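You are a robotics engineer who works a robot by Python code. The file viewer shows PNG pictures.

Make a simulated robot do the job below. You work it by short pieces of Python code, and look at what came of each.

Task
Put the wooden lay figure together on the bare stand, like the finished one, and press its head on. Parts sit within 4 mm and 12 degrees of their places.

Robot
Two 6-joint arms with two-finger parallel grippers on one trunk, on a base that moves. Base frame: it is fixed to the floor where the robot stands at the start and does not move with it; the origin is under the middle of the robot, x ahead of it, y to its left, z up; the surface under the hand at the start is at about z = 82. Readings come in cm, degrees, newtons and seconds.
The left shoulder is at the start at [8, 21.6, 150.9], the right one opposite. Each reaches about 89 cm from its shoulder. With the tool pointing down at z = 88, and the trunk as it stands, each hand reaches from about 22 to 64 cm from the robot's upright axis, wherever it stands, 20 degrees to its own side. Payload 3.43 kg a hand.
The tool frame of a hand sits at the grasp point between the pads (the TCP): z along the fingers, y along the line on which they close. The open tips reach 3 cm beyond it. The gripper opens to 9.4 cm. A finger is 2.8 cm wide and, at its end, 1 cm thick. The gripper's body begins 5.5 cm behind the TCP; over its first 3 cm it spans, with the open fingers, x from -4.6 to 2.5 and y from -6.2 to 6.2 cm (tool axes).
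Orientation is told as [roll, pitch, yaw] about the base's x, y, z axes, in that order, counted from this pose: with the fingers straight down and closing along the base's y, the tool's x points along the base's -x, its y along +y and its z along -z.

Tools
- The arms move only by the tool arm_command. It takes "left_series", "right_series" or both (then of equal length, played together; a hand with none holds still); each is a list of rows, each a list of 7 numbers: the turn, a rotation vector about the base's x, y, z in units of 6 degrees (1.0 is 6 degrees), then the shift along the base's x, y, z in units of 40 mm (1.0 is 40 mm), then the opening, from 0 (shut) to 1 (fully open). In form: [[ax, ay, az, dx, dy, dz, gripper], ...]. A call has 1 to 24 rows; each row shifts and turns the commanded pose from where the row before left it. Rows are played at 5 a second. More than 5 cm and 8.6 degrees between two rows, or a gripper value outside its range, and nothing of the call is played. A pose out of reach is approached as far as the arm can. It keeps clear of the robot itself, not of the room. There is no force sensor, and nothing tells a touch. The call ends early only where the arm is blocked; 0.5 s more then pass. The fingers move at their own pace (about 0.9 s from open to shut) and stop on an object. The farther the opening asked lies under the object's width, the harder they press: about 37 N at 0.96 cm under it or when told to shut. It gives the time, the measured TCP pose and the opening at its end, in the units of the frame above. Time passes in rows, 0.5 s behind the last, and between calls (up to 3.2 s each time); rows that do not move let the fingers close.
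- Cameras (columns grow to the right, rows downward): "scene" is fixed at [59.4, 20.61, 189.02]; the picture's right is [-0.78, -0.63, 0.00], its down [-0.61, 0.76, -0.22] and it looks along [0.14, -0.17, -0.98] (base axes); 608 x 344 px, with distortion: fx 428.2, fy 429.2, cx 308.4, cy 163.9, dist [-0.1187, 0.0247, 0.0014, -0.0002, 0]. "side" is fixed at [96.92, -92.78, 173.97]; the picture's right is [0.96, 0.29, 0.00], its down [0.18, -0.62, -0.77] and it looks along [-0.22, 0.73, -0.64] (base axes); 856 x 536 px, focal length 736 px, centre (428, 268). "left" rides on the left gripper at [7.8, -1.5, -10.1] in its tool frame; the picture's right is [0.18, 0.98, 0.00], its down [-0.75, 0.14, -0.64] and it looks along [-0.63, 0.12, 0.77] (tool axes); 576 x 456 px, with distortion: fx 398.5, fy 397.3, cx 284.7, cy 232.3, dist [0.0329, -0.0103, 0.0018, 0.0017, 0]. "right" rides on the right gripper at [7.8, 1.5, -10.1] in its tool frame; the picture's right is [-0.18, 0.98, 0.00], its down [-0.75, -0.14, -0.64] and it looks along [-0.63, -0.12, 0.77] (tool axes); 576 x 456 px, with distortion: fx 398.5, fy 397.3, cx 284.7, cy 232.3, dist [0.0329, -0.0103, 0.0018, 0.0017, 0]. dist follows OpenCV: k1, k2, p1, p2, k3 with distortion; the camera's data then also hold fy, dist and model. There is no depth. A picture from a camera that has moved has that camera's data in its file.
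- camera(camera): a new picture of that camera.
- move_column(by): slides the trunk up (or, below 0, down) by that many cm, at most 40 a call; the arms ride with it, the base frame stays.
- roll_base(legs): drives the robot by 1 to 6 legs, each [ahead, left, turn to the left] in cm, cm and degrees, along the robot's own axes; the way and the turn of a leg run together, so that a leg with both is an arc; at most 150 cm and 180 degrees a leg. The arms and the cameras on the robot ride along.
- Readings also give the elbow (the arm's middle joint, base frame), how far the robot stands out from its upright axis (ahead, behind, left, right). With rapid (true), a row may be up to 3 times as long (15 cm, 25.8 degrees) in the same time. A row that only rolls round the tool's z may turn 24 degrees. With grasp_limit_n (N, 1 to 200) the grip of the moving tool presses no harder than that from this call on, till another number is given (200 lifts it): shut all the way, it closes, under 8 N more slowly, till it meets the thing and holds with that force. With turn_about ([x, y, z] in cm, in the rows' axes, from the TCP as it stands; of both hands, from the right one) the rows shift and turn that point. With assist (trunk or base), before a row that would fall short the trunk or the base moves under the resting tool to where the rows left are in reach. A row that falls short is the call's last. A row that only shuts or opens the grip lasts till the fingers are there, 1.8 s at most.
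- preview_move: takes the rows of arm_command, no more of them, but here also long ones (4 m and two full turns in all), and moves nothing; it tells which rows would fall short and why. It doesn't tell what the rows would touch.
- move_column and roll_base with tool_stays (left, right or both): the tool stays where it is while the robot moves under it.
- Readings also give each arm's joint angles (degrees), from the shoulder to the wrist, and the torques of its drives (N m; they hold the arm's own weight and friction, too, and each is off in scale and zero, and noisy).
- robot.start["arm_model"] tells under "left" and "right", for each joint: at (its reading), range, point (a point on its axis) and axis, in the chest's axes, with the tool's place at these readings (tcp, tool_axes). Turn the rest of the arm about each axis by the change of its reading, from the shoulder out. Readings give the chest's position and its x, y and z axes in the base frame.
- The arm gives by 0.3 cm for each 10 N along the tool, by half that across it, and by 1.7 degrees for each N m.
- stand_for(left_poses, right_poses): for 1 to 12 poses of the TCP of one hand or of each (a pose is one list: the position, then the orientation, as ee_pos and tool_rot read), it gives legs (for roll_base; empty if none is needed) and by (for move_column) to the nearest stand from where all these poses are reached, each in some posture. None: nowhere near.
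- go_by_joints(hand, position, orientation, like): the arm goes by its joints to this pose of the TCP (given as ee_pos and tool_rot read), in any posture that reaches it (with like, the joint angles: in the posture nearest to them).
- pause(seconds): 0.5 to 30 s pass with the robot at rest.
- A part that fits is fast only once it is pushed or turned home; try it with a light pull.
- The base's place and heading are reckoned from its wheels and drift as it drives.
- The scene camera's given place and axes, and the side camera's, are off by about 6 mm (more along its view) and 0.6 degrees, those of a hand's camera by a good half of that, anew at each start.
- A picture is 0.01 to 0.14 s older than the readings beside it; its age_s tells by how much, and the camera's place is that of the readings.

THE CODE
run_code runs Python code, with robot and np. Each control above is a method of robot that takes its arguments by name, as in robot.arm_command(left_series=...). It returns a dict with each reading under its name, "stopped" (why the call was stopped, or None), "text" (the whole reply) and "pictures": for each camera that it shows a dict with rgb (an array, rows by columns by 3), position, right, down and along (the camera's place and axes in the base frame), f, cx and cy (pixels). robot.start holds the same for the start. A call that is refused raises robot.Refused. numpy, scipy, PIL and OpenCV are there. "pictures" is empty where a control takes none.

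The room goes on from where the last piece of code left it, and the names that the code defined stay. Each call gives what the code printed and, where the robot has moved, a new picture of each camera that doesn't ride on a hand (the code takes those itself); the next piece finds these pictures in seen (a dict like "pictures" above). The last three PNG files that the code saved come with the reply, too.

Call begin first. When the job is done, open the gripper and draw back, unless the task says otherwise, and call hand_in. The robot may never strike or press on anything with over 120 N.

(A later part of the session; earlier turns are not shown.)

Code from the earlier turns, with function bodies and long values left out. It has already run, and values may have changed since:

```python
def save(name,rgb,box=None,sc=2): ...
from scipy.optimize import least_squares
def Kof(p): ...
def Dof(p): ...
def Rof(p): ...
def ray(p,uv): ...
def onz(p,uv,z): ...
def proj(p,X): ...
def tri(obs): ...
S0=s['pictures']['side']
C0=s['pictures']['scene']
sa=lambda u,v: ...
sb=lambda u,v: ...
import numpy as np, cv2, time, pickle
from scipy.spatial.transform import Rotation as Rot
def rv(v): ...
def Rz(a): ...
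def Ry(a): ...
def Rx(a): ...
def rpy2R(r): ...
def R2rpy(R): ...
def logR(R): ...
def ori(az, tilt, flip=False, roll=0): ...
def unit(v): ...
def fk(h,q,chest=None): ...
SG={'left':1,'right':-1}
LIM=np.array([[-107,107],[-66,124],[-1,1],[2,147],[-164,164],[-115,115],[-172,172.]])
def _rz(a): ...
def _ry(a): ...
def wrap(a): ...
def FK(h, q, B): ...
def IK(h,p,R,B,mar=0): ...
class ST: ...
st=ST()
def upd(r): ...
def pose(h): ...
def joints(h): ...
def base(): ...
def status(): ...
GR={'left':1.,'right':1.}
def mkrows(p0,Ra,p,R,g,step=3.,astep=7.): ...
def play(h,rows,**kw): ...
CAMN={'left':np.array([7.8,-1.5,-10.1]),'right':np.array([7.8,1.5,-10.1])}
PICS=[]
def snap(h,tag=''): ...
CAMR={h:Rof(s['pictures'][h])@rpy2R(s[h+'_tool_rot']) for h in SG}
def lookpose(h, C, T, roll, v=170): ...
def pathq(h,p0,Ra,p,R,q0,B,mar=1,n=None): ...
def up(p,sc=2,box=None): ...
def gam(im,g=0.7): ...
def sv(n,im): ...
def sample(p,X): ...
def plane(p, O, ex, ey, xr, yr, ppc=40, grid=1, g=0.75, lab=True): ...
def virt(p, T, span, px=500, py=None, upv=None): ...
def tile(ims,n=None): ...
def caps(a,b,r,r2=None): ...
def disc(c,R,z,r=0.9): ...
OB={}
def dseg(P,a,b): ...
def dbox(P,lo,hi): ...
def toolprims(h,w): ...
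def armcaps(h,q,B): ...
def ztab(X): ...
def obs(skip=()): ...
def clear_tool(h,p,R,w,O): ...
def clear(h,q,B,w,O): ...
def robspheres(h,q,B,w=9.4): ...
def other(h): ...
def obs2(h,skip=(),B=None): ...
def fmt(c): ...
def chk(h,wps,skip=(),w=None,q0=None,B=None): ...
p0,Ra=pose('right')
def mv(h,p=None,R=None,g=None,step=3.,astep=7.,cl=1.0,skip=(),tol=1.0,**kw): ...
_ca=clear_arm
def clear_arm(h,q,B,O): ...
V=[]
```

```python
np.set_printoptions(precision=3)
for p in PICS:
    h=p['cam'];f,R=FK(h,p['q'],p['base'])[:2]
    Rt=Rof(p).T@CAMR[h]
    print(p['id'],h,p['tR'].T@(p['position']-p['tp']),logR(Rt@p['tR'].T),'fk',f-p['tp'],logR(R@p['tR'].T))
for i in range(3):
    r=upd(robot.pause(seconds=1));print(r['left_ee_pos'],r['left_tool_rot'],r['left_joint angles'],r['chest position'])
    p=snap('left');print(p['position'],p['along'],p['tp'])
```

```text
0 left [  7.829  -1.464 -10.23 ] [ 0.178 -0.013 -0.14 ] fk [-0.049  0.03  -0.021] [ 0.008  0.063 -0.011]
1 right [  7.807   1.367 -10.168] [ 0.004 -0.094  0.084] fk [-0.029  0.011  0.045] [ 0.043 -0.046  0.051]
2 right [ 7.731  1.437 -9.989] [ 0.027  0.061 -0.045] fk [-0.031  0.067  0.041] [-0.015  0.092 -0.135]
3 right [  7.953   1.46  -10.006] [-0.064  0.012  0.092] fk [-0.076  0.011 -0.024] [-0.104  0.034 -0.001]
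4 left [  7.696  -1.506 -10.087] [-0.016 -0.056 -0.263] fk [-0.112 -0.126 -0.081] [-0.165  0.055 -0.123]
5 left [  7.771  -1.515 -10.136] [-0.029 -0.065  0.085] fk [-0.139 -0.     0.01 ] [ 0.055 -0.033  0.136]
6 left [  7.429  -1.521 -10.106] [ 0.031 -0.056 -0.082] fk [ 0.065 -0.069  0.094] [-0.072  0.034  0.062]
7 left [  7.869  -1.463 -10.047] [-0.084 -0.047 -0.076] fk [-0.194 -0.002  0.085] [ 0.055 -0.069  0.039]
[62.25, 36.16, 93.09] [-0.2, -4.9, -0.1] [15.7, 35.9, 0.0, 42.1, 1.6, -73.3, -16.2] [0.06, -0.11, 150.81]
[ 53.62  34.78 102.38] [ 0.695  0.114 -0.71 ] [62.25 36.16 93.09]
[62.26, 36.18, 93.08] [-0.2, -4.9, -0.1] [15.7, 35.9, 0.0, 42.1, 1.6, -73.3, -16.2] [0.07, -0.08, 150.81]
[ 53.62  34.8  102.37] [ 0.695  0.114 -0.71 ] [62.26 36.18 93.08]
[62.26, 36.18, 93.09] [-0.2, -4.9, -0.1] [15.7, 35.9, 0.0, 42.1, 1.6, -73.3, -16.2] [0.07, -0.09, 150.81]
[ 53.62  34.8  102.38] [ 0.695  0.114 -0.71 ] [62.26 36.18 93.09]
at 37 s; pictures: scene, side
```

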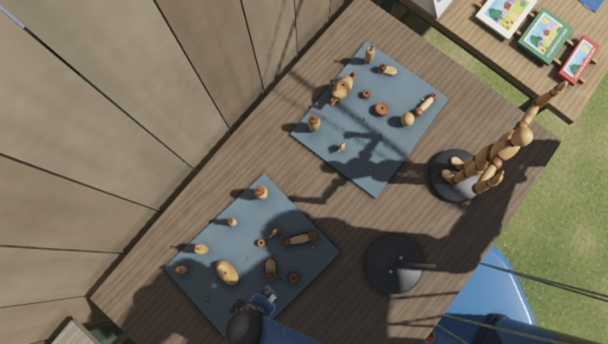

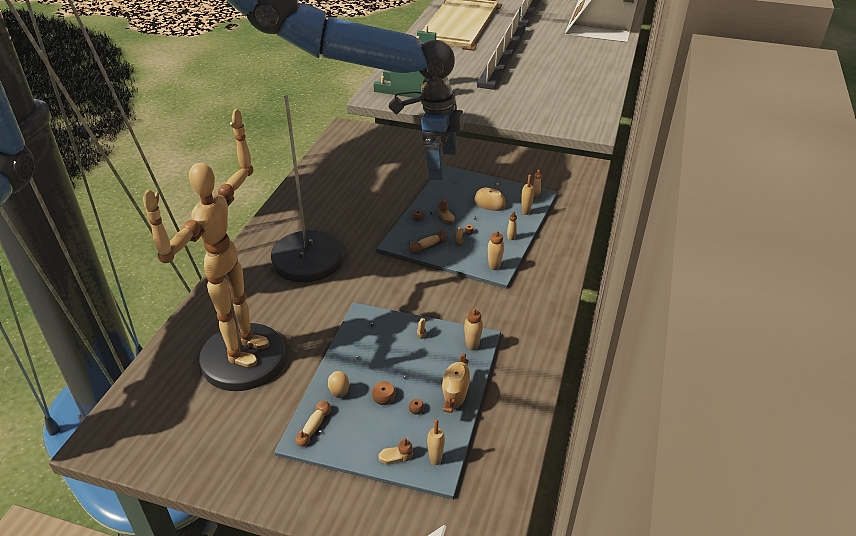

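```python
lib6=r'''
def settle(t=1.5): return upd(robot.pause(seconds=t))
def chestT():
    u,_,vt=np.linalg.svd(np.array(st.r['chest axes']).T);return np.array(st.r['chest position']),u@vt
def fkpose(h):
    c,A=chestT();p,R=FK(h,joints(h),[0,0,0,0])[:2];return c+A@p,A@R
def snap(h,tag='',wait=0):
    if wait: settle(wait)
    r=upd(robot.camera(camera=h));p=dict(r['pictures'][h]);p['cam']=h;p['tag']=tag;p['id']=len(PICS)
    p['base']=base();p['ep']=st.ep
    if h in SG:
        p['tp'],p['tR']=pose(h);p['w']=st.r[h+'_gripper_width'];p['q']=joints(h);p['fp'],p['fR']=fkpose(h)
        p['rawpos']=np.array(p['position']);p['rawR']=Rof(p)
    PICS.append(p);return p
def segok(h,a,b,B,w,O,cl,res=3.):
    n=int(np.abs(b-a).max()/res)+1
    for t in np.linspace(0,1,n+1)[1:]:
        if clear(h,a+(b-a)*t,B,w,O)[0]<cl: return False
    return True
def planq(h,q0,q1,B,w,O,cl=2.,tries=400,seed=0):
    if segok(h,q0,q1,B,w,O,cl): return [q0,q1]
    rng=np.random.default_rng(seed);best=None;lo=LIM[:,0]+2;hi=LIM[:,1]-2;hi[5]=-12
    for i in range(tries):
        if best and i>60: break
        sc=min(15+i*0.4,60);n=1 if i%3 else 2
        if n==1: ms=[q0+(q1-q0)*rng.random()+rng.normal(size=7)*sc]
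        else: d=rng.normal(size=7)*sc;ms=[q0+d*rng.random(),q1+d*rng.random()+rng.normal(size=7)*sc*.3]
        ms=[np.clip(m,lo,hi)*[1,1,0,1,1,1,1] for m in ms];P=[q0]+ms+[q1]
        L=sum(np.linalg.norm((b-a)*[2,2,0,1.5,.7,.7,.4]) for a,b in zip(P,P[1:]))
        if best and L>best[0]: continue
        if all(clear(h,m,B,w,O)[0]>=cl for m in ms) and all(segok(h,a,b,B,w,O,cl) for a,b in zip(P,P[1:])): best=(L,P)
    return best[1] if best else None
def qrows(h,P,B,g,step=3.,astep=7.,jstep=7.):
    rows=[];p0,Ra=FK(h,P[0],B)[:2]
    for a,b in zip(P,P[1:]):
        n=1
        while True:
            T=[FK(h,a+(b-a)*t,B)[:2] for t in np.linspace(0,1,n+1)]
            m=max(max(np.linalg.norm(y[0]-x[0])/step,np.linalg.norm(logR(y[1]@x[1].T))/astep) for x,y in zip(T,T[1:]));m=max(m,np.abs(b-a).max()/n/jstep)
            if m<=1: break
            n=int(np.ceil(n*m))
        for x,y in zip(T,T[1:]): rows.append(list(map(float,list(logR(y[1]@x[1].T)/6)+list((y[0]-x[0])/4)+[g])))
    return rows
def iksel(h,p,R,B,q0=None,mar=1):
    L=[q for q in IK(h,p,R,B,mar) if q[5]<-8];return L[0] if L else None
def go(h,p,R,cl=2.,skip=(),g=None,step=3.,astep=7.,dry=False):
    B=base();q0=joints(h);q1=iksel(h,p,R,B)
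    if q1 is None: raise RuntimeError('no ik')
    if g is not None: GR[h]=g
    O=obs2(h,skip);w=max(st.r[h+'_gripper_width'],GR[h]*9.4)
    c0=clear(h,q0,B,w,O);c1=clear(h,q1,B,w,O)
    if c1[0]<cl*0.5: raise RuntimeError('goal clearance '+fmt(c1))
    P=planq(h,q0,q1,B,w,O,min(cl,c0[0]-0.1,c1[0]-0.1))
    if P is None: raise RuntimeError('no path')
    if dry: return P
    rows=qrows(h,P,B,GR[h],step,astep)
    for i in range(0,len(rows),24):
        r=play(h,rows[i:i+24])
        if r.get('stopped') or 'out of reach' in r['text']: print([l for l in r['text'].split('\n') if 'reach' in l or 'block' in l]);raise RuntimeError('stopped or short')
    p1,R1=pose(h);e=(p1-p,logR(R1@R.T))
    if np.linalg.norm(e[0])>1.5 or np.linalg.norm(e[1])>5: raise RuntimeError('fell short %s %s'%e)
    return e
def column(z):
    r=upd(robot.move_column(by=float(z-base()[3])));return r
def dirv(az,el): return np.array([np.cos(np.radians(az))*np.cos(np.radians(el)),np.sin(np.radians(az))*np.cos(np.radians(el)),-np.sin(np.radians(el))])
'''
exec(lib6)
print(mv('left',[56,34,112],ori(0,25)))
column(139);status()
B=base();O=obs2('left');cand=[]
T=np.array([64,26.5,84.])
for az,el,roll,D in [(0,50,0,22),(0,35,0,24),(-45,45,0,22),(-80,45,0,22),(-90,60,-40,22),(-60,70,-90,22),(0,75,-90,23),(0,80,-150,22),(0,60,-110,24),(0,80,150,22),(0,75,90,23),(50,60,40,22),(45,45,0,22),(0,45,45,23),(0,45,-45,23),(20,60,0,30)]:
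    p,R=lookpose('left',T-dirv(az,el)*D,T,roll,150);q=iksel('left',p,R,B)
    print(az,el,roll,p,None if q is None else (q.round(0),fmt(clear('left',q,B,9.4,O))))
    if q is not None and clear('left',q,B,9.4,O)[0]>2: cand.append((p,R))
```

```text
(array([-0.03,  0.12, -0.27]), array([ 0.091,  0.1  , -0.058]))
left [55.95 34.06 99.99] [  0.1 -24.9  -0.1] w 9.41 q [ 17.6  14.2   0.  108.    7.4 -98.2 -15. ]
right [  9.94 -51.82  84.11] [ -0.1  -0.1 -85.2] w 9.38 q [  86.2   -8.4    0.   108.7   -0.1 -100.2   -0.9]
base [ -0.01  -0.02   0.   139.01] [0.05, -0.3, -0.0] t 40.8
0 50 0 [59.702 26.52  92.594] (array([  6.,  21.,   0.,  87.,   1., -96., -16.]), '3.3 tip+/footL')
0 35 0 [55.986 26.52  92.336] (array([  7.,   7.,   0., 103.,   3., -83., -18.]), '5.1 tip-/uarmL')
-45 45 0 [60.457 30.071 92.187] (array([ 15.,  24.,   0.,  80.,  15., -96., -68.]), '3.0 tip+/footL')
-80 45 0 [63.146 31.458 92.187] (array([  16.,   36.,    0.,   60.,   17.,  -98., -105.]), '3.1 tip+/pelvis')
-90 60 -40 [62.581 29.682 92.955] (array([  13.,   24.,    0.,   82.,   11.,  -90., -147.]), '4.2 tip-/footL')
-60 70 -90 [60.479 28.136 92.789] (array([  10.,   10.,    0.,   97.,    7.,  -74., -165.]), '4.1 tip-/footL')
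0 75 -90 [61.342 24.269 93.999] (array([ -8.,  23.,   0.,  82., -30., -93., -94.]), '3.7 fore/rod')
0 80 -150 [60.484 25.367 92.87 ] (array([  -1.,    9.,    0.,   97.,  -15.,  -72., -158.]), '2.6 tip+/uarmL')
0 60 -110 [57.682 24.396 93.454] (array([  -9.,    5.,    0.,  100.,  -34.,  -72., -103.]), '2.6 wrist/rod')
0 80 150 [60.464 27.598 92.867] (array([ 15.,  12.,   0.,  94.,  22., -76., 123.]), '3.6 tip-/footL')
0 75 90 [61.303 28.731 93.988] (array([ 19.,  27.,   0.,  75.,  32., -97.,  62.]), '4.9 tip+/footL')
50 60 40 [60.83  24.978 92.942] (array([  7.,  19.,   0.,  89.,   8., -90.,  69.]), '3.5 tip+/kneeL')
45 45 0 [60.429 22.957 92.187] (array([ -3.,  22.,   0.,  84., -12., -94.,  35.]), '1.1 tip-/uarmL')
0 45 45 [57.79  28.092 92.422] (array([ 18.,  14.,   0.,  92.,  26., -89.,  12.]), '4.0 tip+/table')
0 45 -45 [57.81  24.936 92.441] (array([ -5.,  11.,   0.,  96., -21., -85., -46.]), '4.1 tip-/table')
20 60 0 [ 57.659  24.213 100.138] None
at 41 s; pictures: scene, side
```

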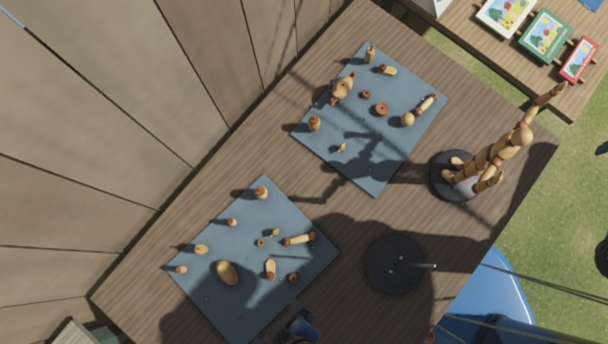

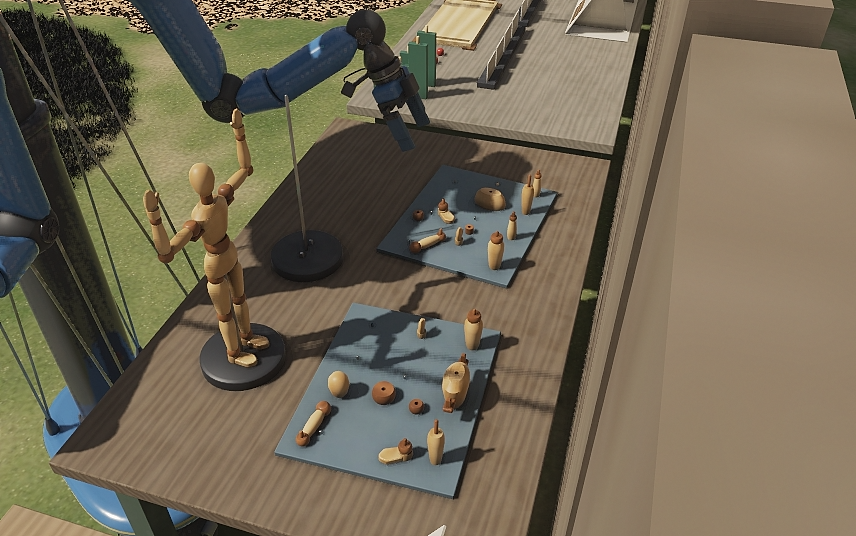

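```python
CL=[]
for p,R in cand:
    p=p+[0,1.0,1.0]
    try: e=go('left',p,R,cl=3)
    except RuntimeError as ex:
        print('skip',ex)
        if 'short' in str(ex): break
        continue
    CL.append(snap('left','cal',2.0));print(CL[-1]['id'],e)
ims=[plane(p,[0,0,84.4],[0,-1,0],[1,0,0],(-37,-15),(56,75),15,grid=0) for p in CL]
sv('a.png',tile(ims,4))
```

```text
11 (array([0.048, 0.06 , 0.006]), array([-0.089, -0.065, -0.006]))
12 (array([0.014, 0.04 , 0.014]), array([ 0.172, -0.01 ,  0.021]))
13 (array([0.083, 0.039, 0.073]), array([-0.48 , -0.133, -0.397]))
14 (array([ 0.154, -0.058,  0.123]), array([ 0.124, -0.134, -0.011]))
15 (array([-0.141, -0.072, -0.155]), array([ 0.266,  0.048, -0.16 ]))
16 (array([ 0.141,  0.044, -0.019]), array([ 0.261, -0.132, -0.278]))
17 (array([ 0.058, -0.189,  0.131]), array([-0.071, -0.404, -0.037]))
18 (array([ 0.026, -0.167,  0.04 ]), array([ 0.242,  0.092, -0.089]))
19 (array([-0.012, -0.166,  0.096]), array([ 0.24 , -0.431,  0.353]))
20 (array([-0.184, -0.178,  0.043]), array([ 0.11 ,  0.066, -0.162]))
21 (array([ 0.007, -0.181,  0.112]), array([-0.091,  0.078,  0.132]))
22 (array([-0.14 , -0.168,  0.038]), array([ 0.328,  0.072, -0.109]))
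23 (array([-0.19 , -0.012,  0.038]), array([ 0.179, -0.122,  0.004]))
24 (array([ 0.01 ,  0.074, -0.191]), array([ 0.083,  0.07 , -0.255]))
at 102 s; pictures: scene, side, a.png
```

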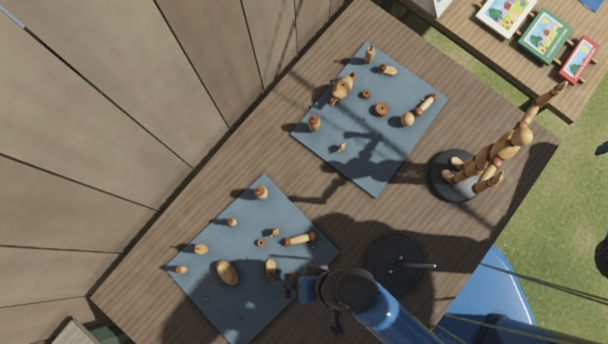

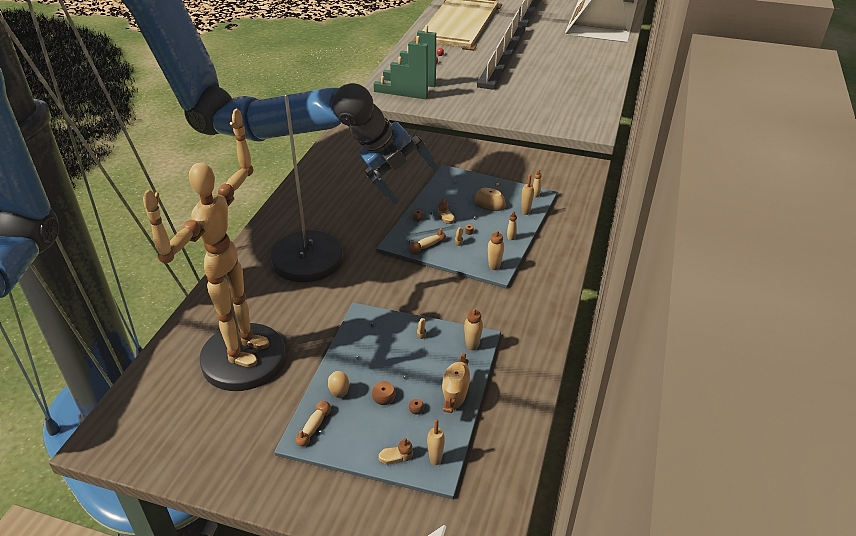

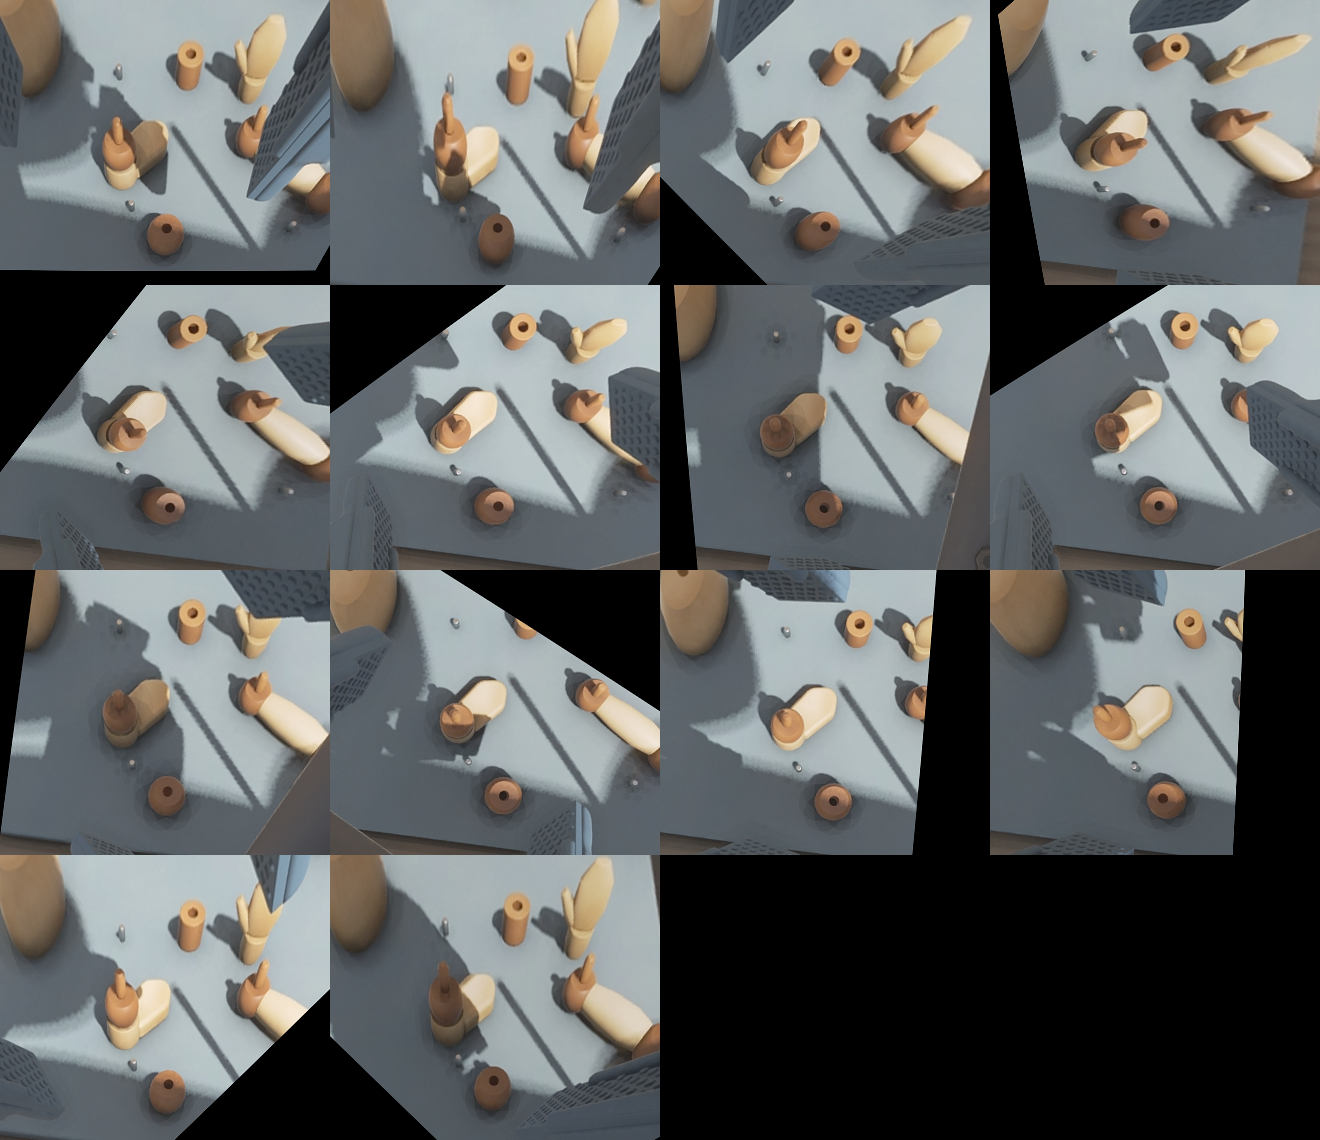

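```python
lib7=r'''
from scipy import ndimage as ndi
def circfit(p,C,r,search=0.6,pol=1,ppc=50,outer=None):
    # circle in a level plane near C; pol=1: darker inside. returns pixel, point, score
    C=np.array(C,float);n=int((search+(outer or r)+0.25)*ppc);xs=np.arange(-n,n+1)/ppc
    X=C+xs[None,:,None]*np.array([1.,0,0])+xs[:,None,None]*np.array([0,1.,0])
    im=sample(p,X).astype(np.float32);g=np.log(ndi.gaussian_filter(im.mean(2),1.0)+10)
    gx=ndi.sobel(g,1)/8*ppc;gy=ndi.sobel(g,0)/8*ppc;mg=np.hypot(gx,gy)+1e-6;k=np.tanh(mg/2.)/mg*(im.sum(2)>0);gx*=k;gy*=k
    m=int(search*ppc);S=np.zeros((2*m+1,2*m+1),np.float32);A=np.linspace(0,2*np.pi,49)[:-1]
    for a in A:
        f=pol*(gx*np.cos(a)+gy*np.sin(a))
        S+=cv2.getRectSubPix(f.astype(np.float32),(2*m+1,2*m+1),(n+r*ppc*np.cos(a),n+r*ppc*np.sin(a)))
    S=ndi.gaussian_filter(S/len(A),1);j,i=np.unravel_index(S.argmax(),S.shape);di=dj=0
    if 0<i<2*m and 0<j<2*m:
        di=.5*(S[j,i-1]-S[j,i+1])/(S[j,i-1]-2*S[j,i]+S[j,i+1]);dj=.5*(S[j-1,i]-S[j+1,i])/(S[j-1,i]-2*S[j,i]+S[j+1,i])
    P=C+np.array([i+di-m,j+dj-m,0])/ppc
    return proj(p,P),P,float(S.max())
def meanR(Rs,w=None): return Rot.from_matrix(np.array(Rs)).mean(w).as_matrix()
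HE={h:(CAMN[h].copy(),CAMR[h].copy()) for h in SG}
WT=np.array([1,1,1.])
def toolof(p):
    h=p['cam'];Rc=p['rawR'].T@CAMR[h];R=meanR([p['tR'],Rc,p['fR']],WT)
    return (WT[0]*p['tp']+WT[1]*(p['rawpos']-R@CAMN[h])+WT[2]*p['fp'])/WT.sum(),R
def setcam(p,t,R,he=None):
    c,Rc=he or HE[p['cam']];M=Rc@R.T;p['position']=t+R@c;p['right'],p['down'],p['along']=M;p['t']=t;p['R']=R;return p
def rot3(v):
    return cv2.Rodrigues(np.radians(np.array(v,float)))[0]
'''
exec(lib7)
LM={'knee':([59.1,25.9,84.4],0.3,1),'neck':([71.4,24.5,84.4],0.3,1),'pinA':([61.6,28.2,83.4],0.15,-1),'pinB':([70.6,29.1,83.4],0.15,-1),'pinC':([60.3,17.3,83.4],0.15,-1),'pelv':([73,35,86.4],0.3,1)}
def detect(P,LM,search,thr=0.35):
    ob=[]
    for i,p in enumerate(P):
        for k,(C,r,pol) in LM.items():
            uv=proj(p,C)
            if not(8<uv[0]<568 and 8<uv[1]<290): continue
            uv,X,sc=circfit(p,C,r,search,pol)
            if sc>thr: ob.append((i,k,uv,sc))
    return ob
def ba(P,ob,LM,h,sp=0.05,sr=0.06,spx=0.3):
    ks=[k for k in LM if sum(o[1]==k for o in ob)>1];ob=[o for o in ob if o[1] in ks];T=[toolof(p) for p in P];n=len(P)
    def unpack(x):
        he=(CAMN[h]+x[:3],rot3(x[3:6])@CAMR[h]);pts={k:x[6+3*i:9+3*i] for i,k in enumerate(ks)};d=x[6+3*len(ks):].reshape(n,6)
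        for p,(t,R),dd in zip(P,T,d): setcam(p,t+dd[:3],rot3(dd[3:])@R,he)
        return he,pts,d
    def f(x):
        he,pts,d=unpack(x);r=np.array([proj(P[i],pts[k])-uv for i,k,uv,_ in ob])/spx
        r=r/(1+(r**2).sum(1,keepdims=True)/4)**.4
        return np.concatenate([r.ravel(),(d/([sp]*3+[sr]*3)).ravel(),x[:3]/.35,x[3:6]/.35])
    x0=np.concatenate([np.zeros(6)]+[LM[k][0] for k in ks]+[np.zeros(6*n)])
    o=least_squares(f,x0);he,pts,d=unpack(o.x)
    res=np.array([proj(P[i],pts[k])-uv for i,k,uv,_ in ob]);cov=np.linalg.inv(o.jac.T@o.jac)
    print('he',o.x[:6],'sd',np.sqrt(np.diag(cov))[:6]);print('median px',np.median(np.abs(res)),'outl',(np.abs(res).max(1)>1).sum(),'of',len(ob),'pose rms',np.sqrt((d**2).mean(0)))
    return he,pts,d
for p in CL: setcam(p,*toolof(p))
ob=detect(CL,{k:LM[k] for k in('knee','neck')},0.9);print(len(ob))
he,pts,d=ba(CL,ob,LM,'left');print(pts)
for k in pts: LM[k]=(pts[k],)+LM[k][1:]
ims=[plane(p,[0,0,pts['knee'][2]-1],[0,-1,0],[1,0,0],(-37,-15),(56,75),30,grid=1) for p in (CL[6],CL[7])]
sv('a.png',tile(ims,2))
```

```text
24
he [-0.192 -0.025 -0.06   0.35   0.255  0.2  ] sd [0.159 0.061 0.295 0.125 0.15  0.195]
median px 0.06537460895043523 outl 2 of 24 pose rms [0.026 0.026 0.015 0.007 0.01  0.01 ]
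{'knee': array([59.883, 25.786, 84.585]), 'neck': array([71.857, 24.121, 84.312])}
at 102 s; pictures: a.png
```

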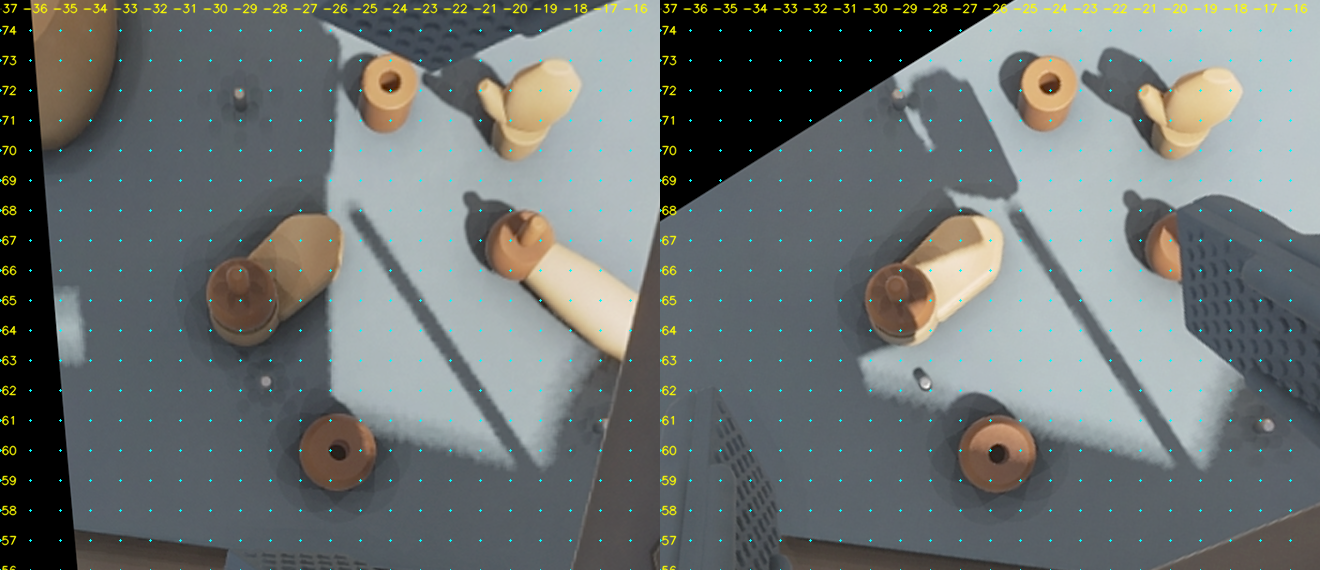

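```python
LM.update({'pinA':([62.25,28.15,83.5],0.15,-1),'pinB':([71.8,29.05,83.5],0.15,-1),'pinC':([60.8,16.8,83.5],0.15,-1),'pelv':([73.4,35,86.4],0.3,1)})
for p,R in (([55,31,91.5],ori(0,0)),([57,24,91.5],ori(0,0)),([64,31,92],ori(0,-3)),([66,25,92.5],ori(0,0)),([68,31,93],ori(0,20,True,25)),([68,25,103],ori(0,25,True,25)),([64,36,104],ori(0,25,True,25)),([58,34,95],ori(0,30,True,25)),([60,32,100],ori(-10,5)),([70,33,95],ori(0,5))):
    try: e=go('left',np.array(p,float),R,cl=3)
    except RuntimeError as ex:
        print('skip',ex)
        if 'short' in str(ex): break
        continue
    CL.append(snap('left','cal',2.0))
for p in CL: setcam(p,*toolof(p),he)
ob=detect(CL,LM,0.5,0.3);print(len(ob))
he,pts,d=ba(CL,ob,LM,'left');print(pts)
for k in pts: LM[k]=(pts[k],)+LM[k][1:]
ob=detect(CL,LM,0.2,0.3);print(len(ob))
he,pts,d=ba(CL,ob,LM,'left');print(pts)
```

```text
skip goal clearance 1.4 tip-/footL
skip goal clearance 1.4 tip+/footL
100
he [-0.59   0.051  0.825  0.475  0.257  0.176] sd [0.034 0.026 0.063 0.054 0.071 0.1  ]
median px 0.08887892865719493 outl 10 of 100 pose rms [0.028 0.028 0.023 0.011 0.011 0.013]
{'knee': array([60.081, 25.838, 84.573]), 'neck': array([71.503, 24.246, 84.361]), 'pinA': array([62.325, 28.109, 83.599]), 'pinB': array([71.552, 28.962, 83.522]), 'pinC': array([60.968, 17.174, 83.655]), 'pelv': array([73.375, 34.918, 86.37 ])}
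97
he [-0.581  0.048  0.837  0.498  0.257  0.159] sd [0.034 0.026 0.063 0.058 0.071 0.101]
median px 0.0847836528488699 outl 7 of 97 pose rms [0.029 0.028 0.019 0.011 0.011 0.013]
{'knee': array([60.087, 25.839, 84.56 ]), 'neck': array([71.51 , 24.248, 84.352]), 'pinA': array([62.331, 28.114, 83.591]), 'pinB': array([71.555, 28.965, 83.52 ]), 'pinC': array([60.973, 17.182, 83.647]), 'pelv': array([73.397, 34.925, 86.353])}
at 139 s; pictures: scene, side
```

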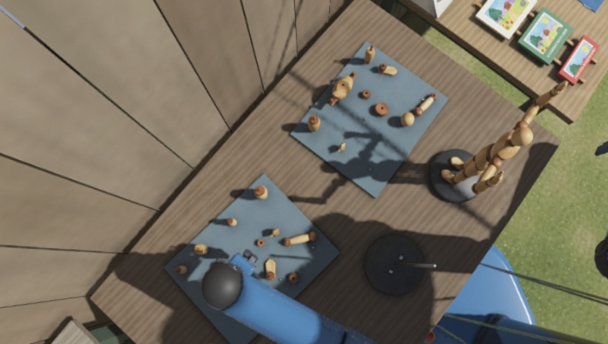

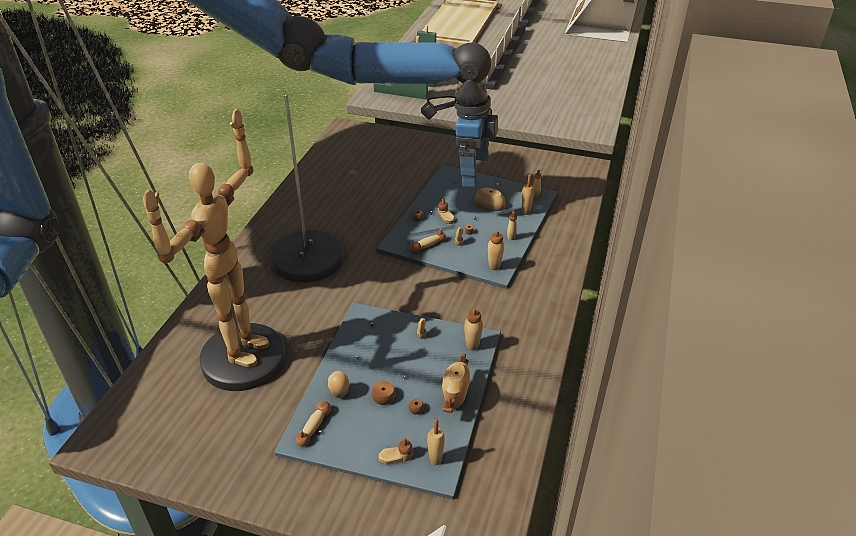

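```python
HE['left']=he
def toolcam(p,he=None):
    q=dict(p);return setcam(q,np.zeros(3),np.eye(3),he)
print(mv('left',[68,33,99],ori(0,8)))
FG=[]
for g in (1,0.7,0.45,0.2,0.0):
    mv('left',g=g);FG.append(snap('left','fing',1.0));print(FG[-1]['w'])
mv('left',g=1)
ims=[]
for p in FG[:3]:
    q=toolcam(p)
    ims+=[plane(q,[0,sg*p['w']/2,0],[1,0,0],[0,0,-1],(-2.5,2.5),(-4,2),70,grid=0.5,g=0.6) for sg in(1,-1)]
sv('a.png',tile(ims[0::2]+ims[1::2],3));sv('b.png',tile([gam(up(p,1.5,(130,60,400,320)),0.6) for p in FG[2:]]))
```

```text
(array([-0.05,  0.16, -0.08]), array([ 0.198, -0.1  ,  0.028]))
9.41
6.59
4.2
1.89
0.0
at 150 s; pictures: scene, side, a.png, b.png
```

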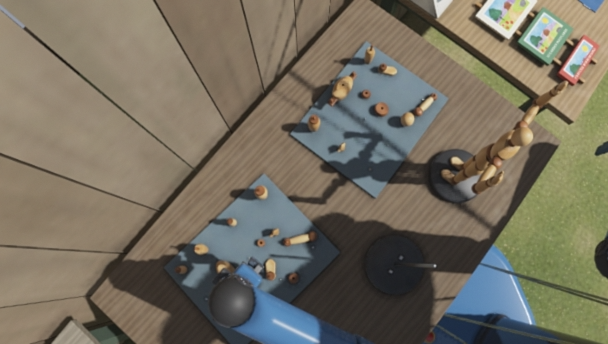

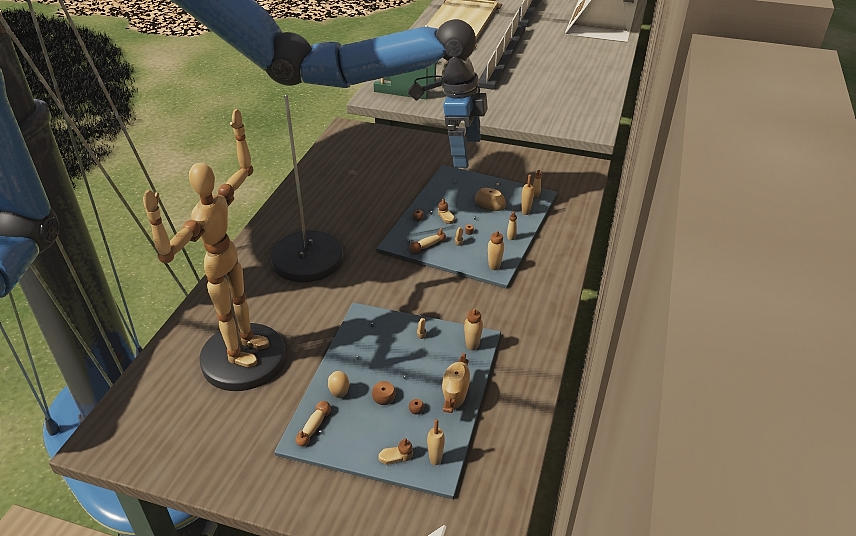

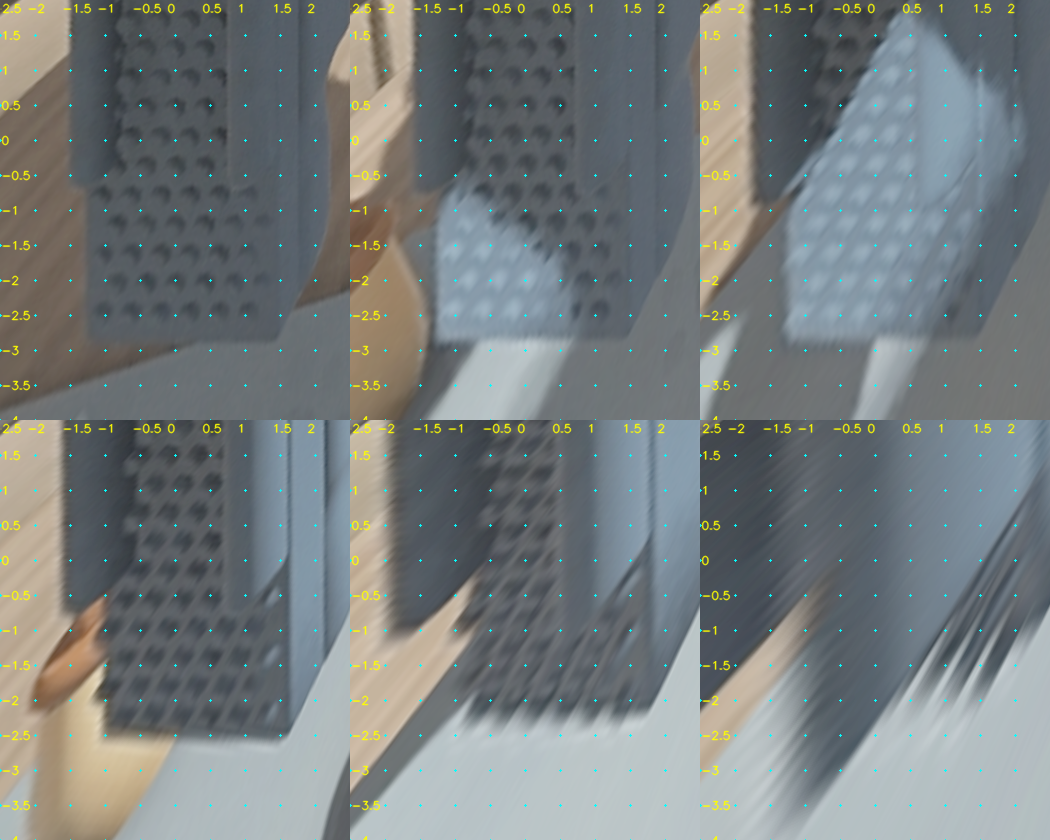

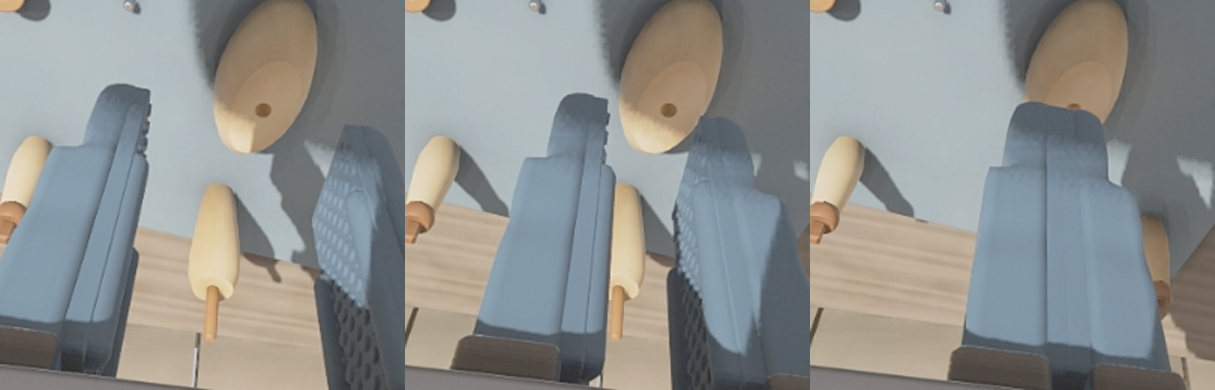

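```python
_snap=snap
def snap(h,tag='',wait=0):
    p=_snap(h,tag,wait)
    if h in SG: setcam(p,*toolof(p))
    return p
def tpose(h):
    p1,R1=pose(h);p2,R2=fkpose(h);return (p1+p2)/2,meanR([R1,R2])
SV=[]
for p,R in (([74,35,93],ori(0,35)),([74,22,93],ori(-15,35)),([75,40,93],ori(-35,30)),([58,26,90],ori(-15,35)),([57,36,90],ori(-45,35)),([66,40,90],ori(-55,35))):
    try: e=go('left',np.array(p,float),R,cl=2)
    except RuntimeError as ex:
        print('skip',p,ex)
        if 'short' in str(ex): break
        continue
    SV.append(snap('left','side',2.0))
sv('a.png',tile([gam(up(p,1,(0,0,576,330)))[::-1,::-1] for p in SV],2))
```

```text
skip [75, 40, 93] no ik
at 173 s; pictures: scene, side, a.png
```

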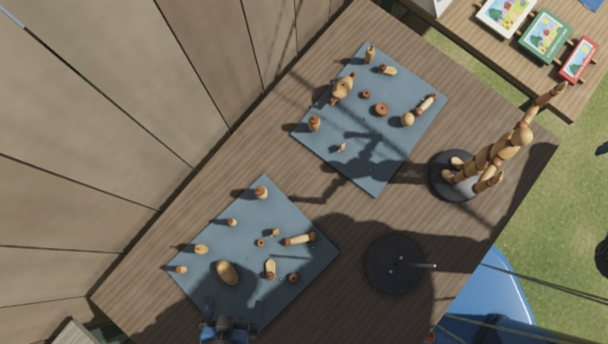

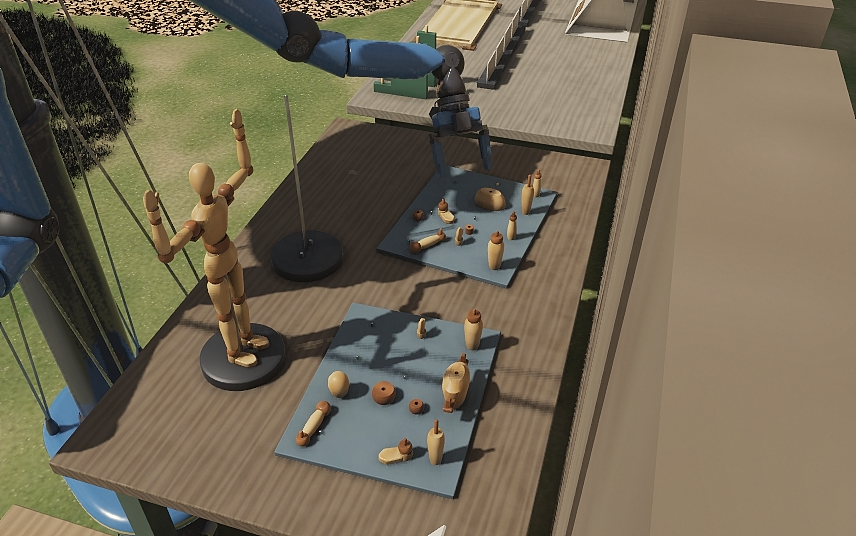

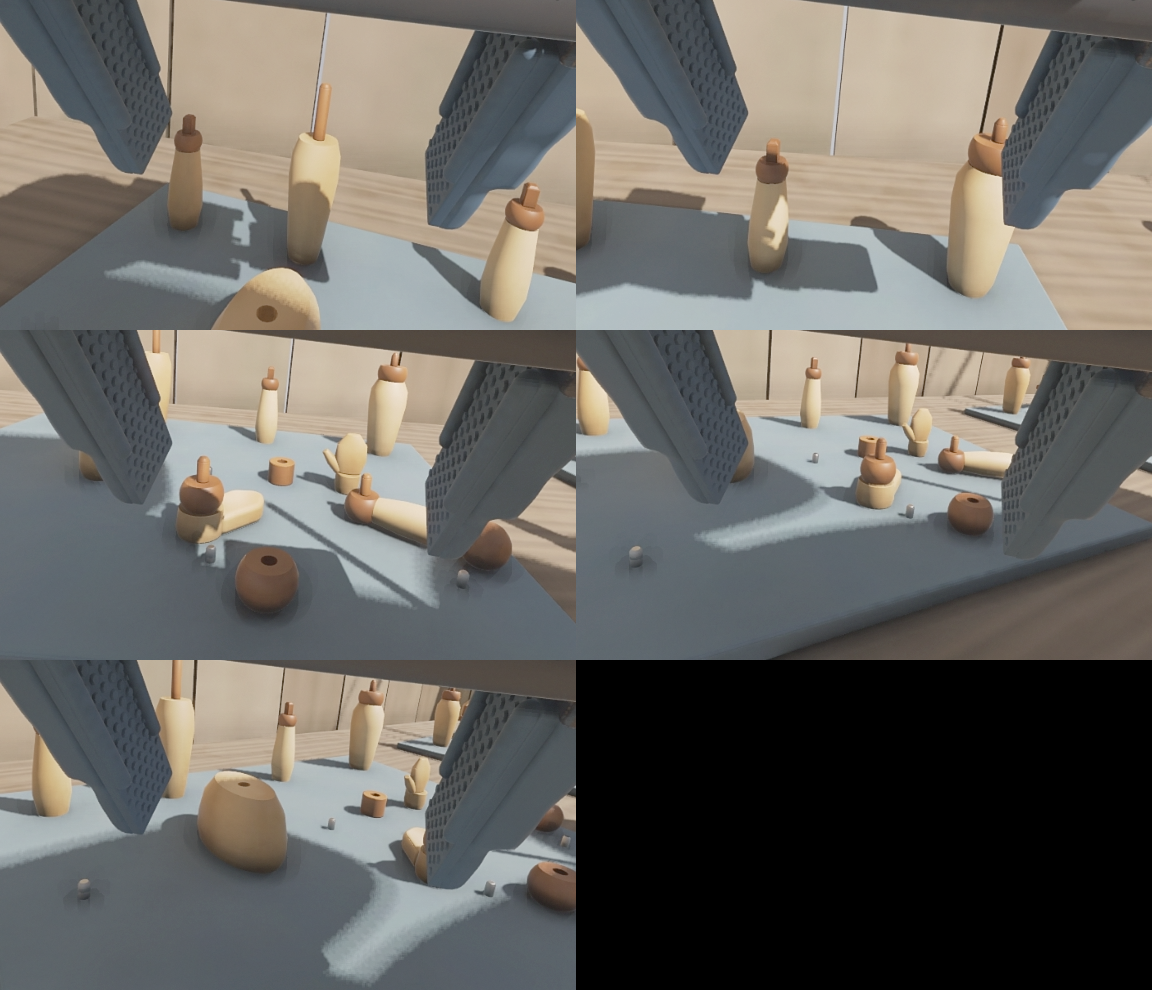

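```python
def tc(i,x,y): return (SV[i],(575-(x-576*(i%2)),329-(y-330*(i//2))))
AX={}
for k,o in {'foreB':[tc(0,532,185),tc(1,773,141),tc(2,271,369),tc(3,815,359),tc(4,291,703)],
 'thighL':[tc(1,1002,119),tc(2,395,354),tc(4,376,681)],
 'footL':[tc(2,204,457),tc(3,882,439)],'elbow':[tc(2,367,475),tc(3,955,437)],
 'handL':[tc(2,352,434),tc(3,921,409),tc(4,423,758)],
 'shinL':[tc(0,319,137),tc(4,175,699),tc(2,156,353)]}.items():
    X,r=tri(o);AX[k]=X;print(k,X,r)
AX['foreA']=onz(SV[0],tc(0,190,116)[1],AX['foreB'][2]);print(AX['foreA'])
AX['kneeL']=pts['knee'];AX['neck']=pts['neck'];AX['pelvis']=pts['pelv']
def vplane(p,X,xr,zr,ppc=50,grid=0.5,g=0.75):
    d=np.array(X,float)-p['position'];d[2]=0;d=unit(d);return plane(p,[X[0],X[1],0],[d[1],-d[0],0],[0,0,1],xr,zr,ppc,grid,g)
sv('a.png',tile([vplane(SV[0],AX['shinL'],(-2,2),(82,93.5),80),vplane(SV[1],AX['thighL'],(-2,2),(82,93.5),80),vplane(SV[1],AX['foreB'],(-2,2),(82,93.5),80),vplane(SV[0],AX['foreA'],(-2,2),(82,93.5),80)]))
sv('b.png',tile([vplane(SV[2],AX[k],(-2.5,2.5),(82,87.5),80) for k in('footL','kneeL','neck','handL','elbow')]+[vplane(SV[3],AX['footL'],(-2.5,2.5),(82,87.5),80)],3))
```

```text
foreB [79.852 24.902 89.411] [[-1.2, -1.1], [-0.3, -2.9], [-0.3, 2.1], [0.5, 0.7], [0.7, -0.9]]
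thighL [78.438 15.145 91.649] [[-0.7, -3.3], [-0.2, 1.7], [0.6, 0.0]]
footL [64.565 28.816 86.866] [[-0.0, 0.2], [-0.0, -0.2]]
elbow [66.473 20.229 85.671] [[-0.0, 0.3], [-0.0, -0.2]]
handL [70.284 20.238 86.897] [[0.1, 0.9], [-0.5, 0.2], [0.4, -0.9]]
shinL [81.298 34.287 89.568] [[0.7, -0.5], [0.1, -0.7], [-0.5, 0.9]]
[81.996 41.142 89.411]
at 173 s; pictures: a.png, b.png
```

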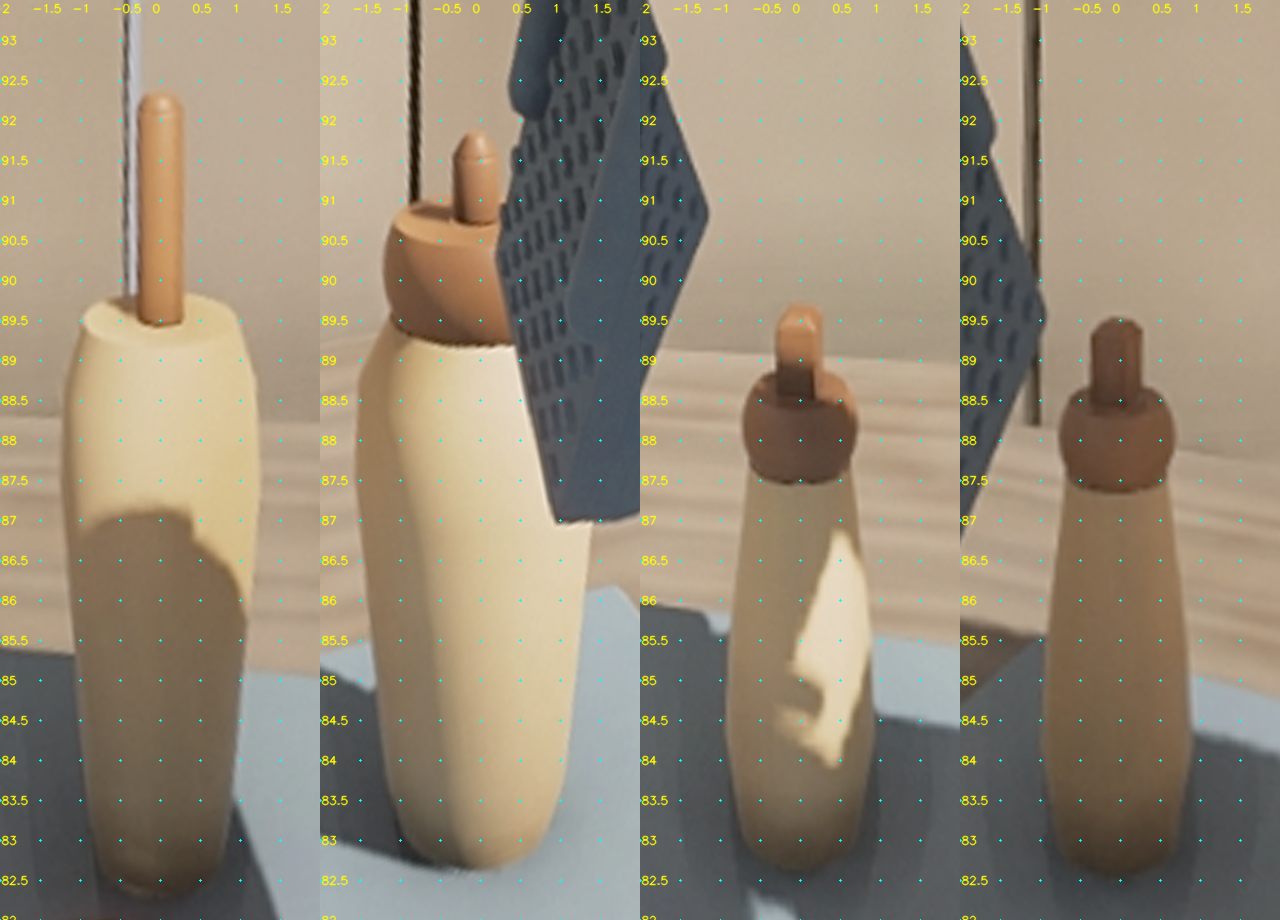

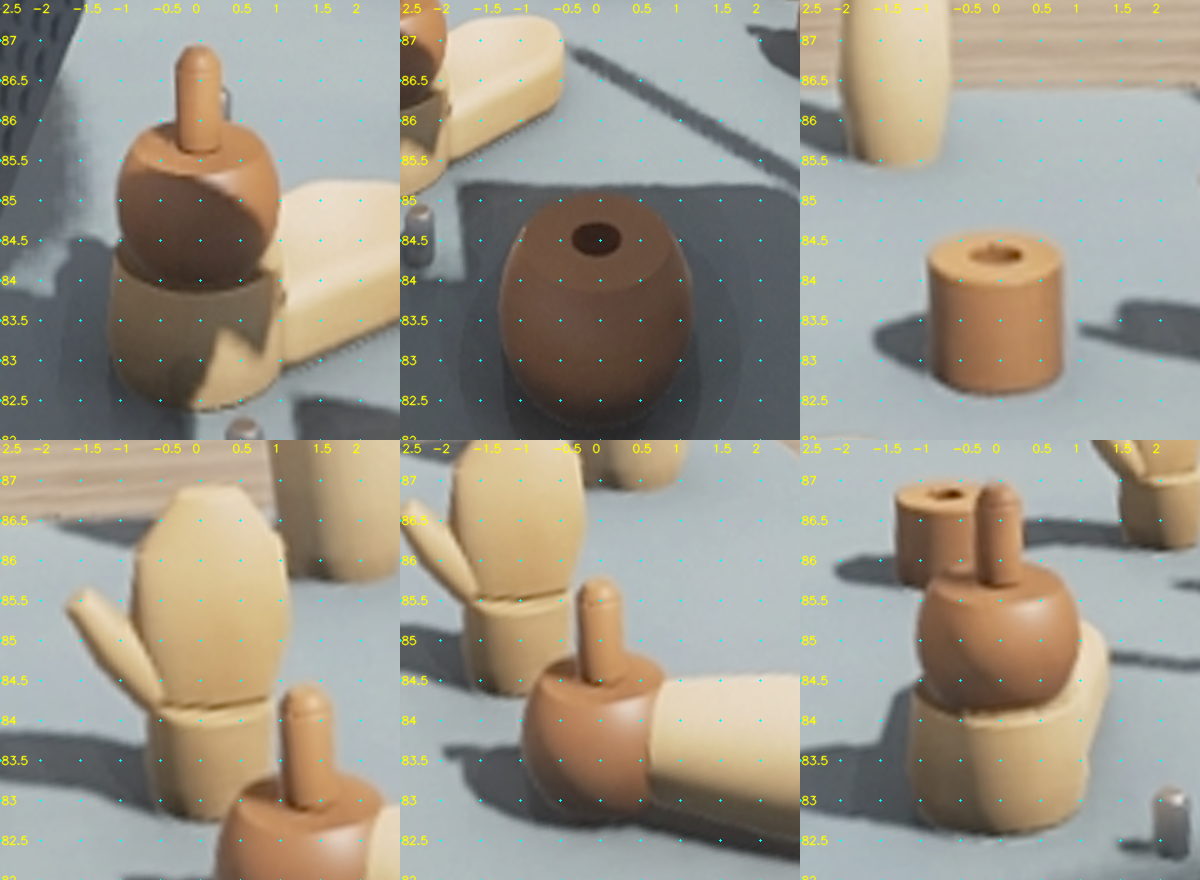

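```python
ZM=82.95
PROF={'shin':[(0,.78),(.3,.85),(1,.92),(2.5,1.06),(4,1.19),(5,1.23),(5.8,1.16),(6.6,.97),(6.6,.275),(9.1,.275),(9.35,.15)],
'thigh':[(0,.9),(.6,1.07),(2,1.22),(4,1.41),(5.3,1.47),(6,1.38),(6.6,1.1),(6.9,1.12),(7.2,1.16),(7.75,1.02),(7.75,.275),(8.6,.275),(8.85,.12)],
'fore':[(0,.7),(.5,.85),(1.5,.92),(3,.83),(4.6,.63),(4.75,.58),(5.2,.72),(5.65,.56),(5.65,.3),(6.6,.3)],
'foot':[(0,1.05),(.2,1.1),(1.2,1.1),(1.4,.85),(1.7,.96),(2.05,1.02),(2.4,.96),(2.78,.72),(2.78,.275),(3.7,.275),(3.95,.13)],
'knee':[(0,.89),(.3,1.09),(.55,1.175),(.8,1.2),(1.05,1.175),(1.3,1.09),(1.6,.89)],
'neck':[(0,.85),(1.4,.85)],'hand':[(0,.78),(1.35,.78),(1.5,.7),(2.6,.97),(3.95,.4)]}
def profsph(k,X):
    P=np.array(PROF[k]);zs=np.arange(0.2,P[-1,0],0.25);r=np.interp(zs,P[:,0]+np.arange(len(P))*1e-6,P[:,1]);r=np.minimum(r,np.maximum(0.3,P[-1,0]-zs+0.3))
    return np.column_stack([np.full(len(zs),X[0]),np.full(len(zs),X[1]),X[2]+zs,r])
for n,k in(('shinL','shin'),('thighL','thigh'),('foreA','fore'),('foreB','fore'),('kneeL','knee'),('neck','neck'),('footL','foot')): OB[n]=profsph(k,[AX[n][0],AX[n][1],ZM])
OB['footL']=np.vstack([OB['footL'],caps([64.57,28.8,83.4],[66.9,26.6,83.3],0.9)])
OB['handL']=np.vstack([profsph('hand',[70.3,20.25,ZM]),caps([70.3,20.25,84.5],[70.7,21.8,85.6],0.4)])
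OB['uarmL']=np.vstack([caps([66.47,20.23,83.85],[62.4,15.3,83.9],1.0,1.25),caps([66.47,20.23,84],[66.47,20.23,85.5],.3)])
OB['pelvis']=caps([71.7,36,84.6],[75.1,33.9,84.6],1.9)
STV=[]
T=np.array([42.35,8.05,84.3])
for az,el,roll,D in [(-90,50,0,20),(-60,45,0,20),(-90,30,0,21),(-120,50,-30,21),(-30,50,0,22),(-10,35,0,22)]:
    p,R=lookpose('left',T-dirv(az,el)*D,T,roll,150)
    try: e=go('left',p,R,cl=2.5)
    except RuntimeError as ex:
        print('skip',az,el,ex)
        if 'short' in str(ex): break
        continue
    STV.append(snap('left','stand',2.0))
sv('a.png',tile([plane(p,[42.35,8.05,84.7],[0,-1,0],[1,0,0],(-4,4),(-2.5,2.5),60,0.5,0.5) for p in STV],2))
sv('b.png',tile([gam(virt(p,T,9,480,300)['rgb'],.5) for p in STV],2))
```

```text
skip -90 50 goal clearance -0.8 box/rod
skip -60 45 goal clearance 0.3 box/rod
skip -120 50 goal clearance -0.1 body/rod
skip -30 50 goal clearance 0.4 box/rod
at 185 s; pictures: scene, side, a.png, b.png
```

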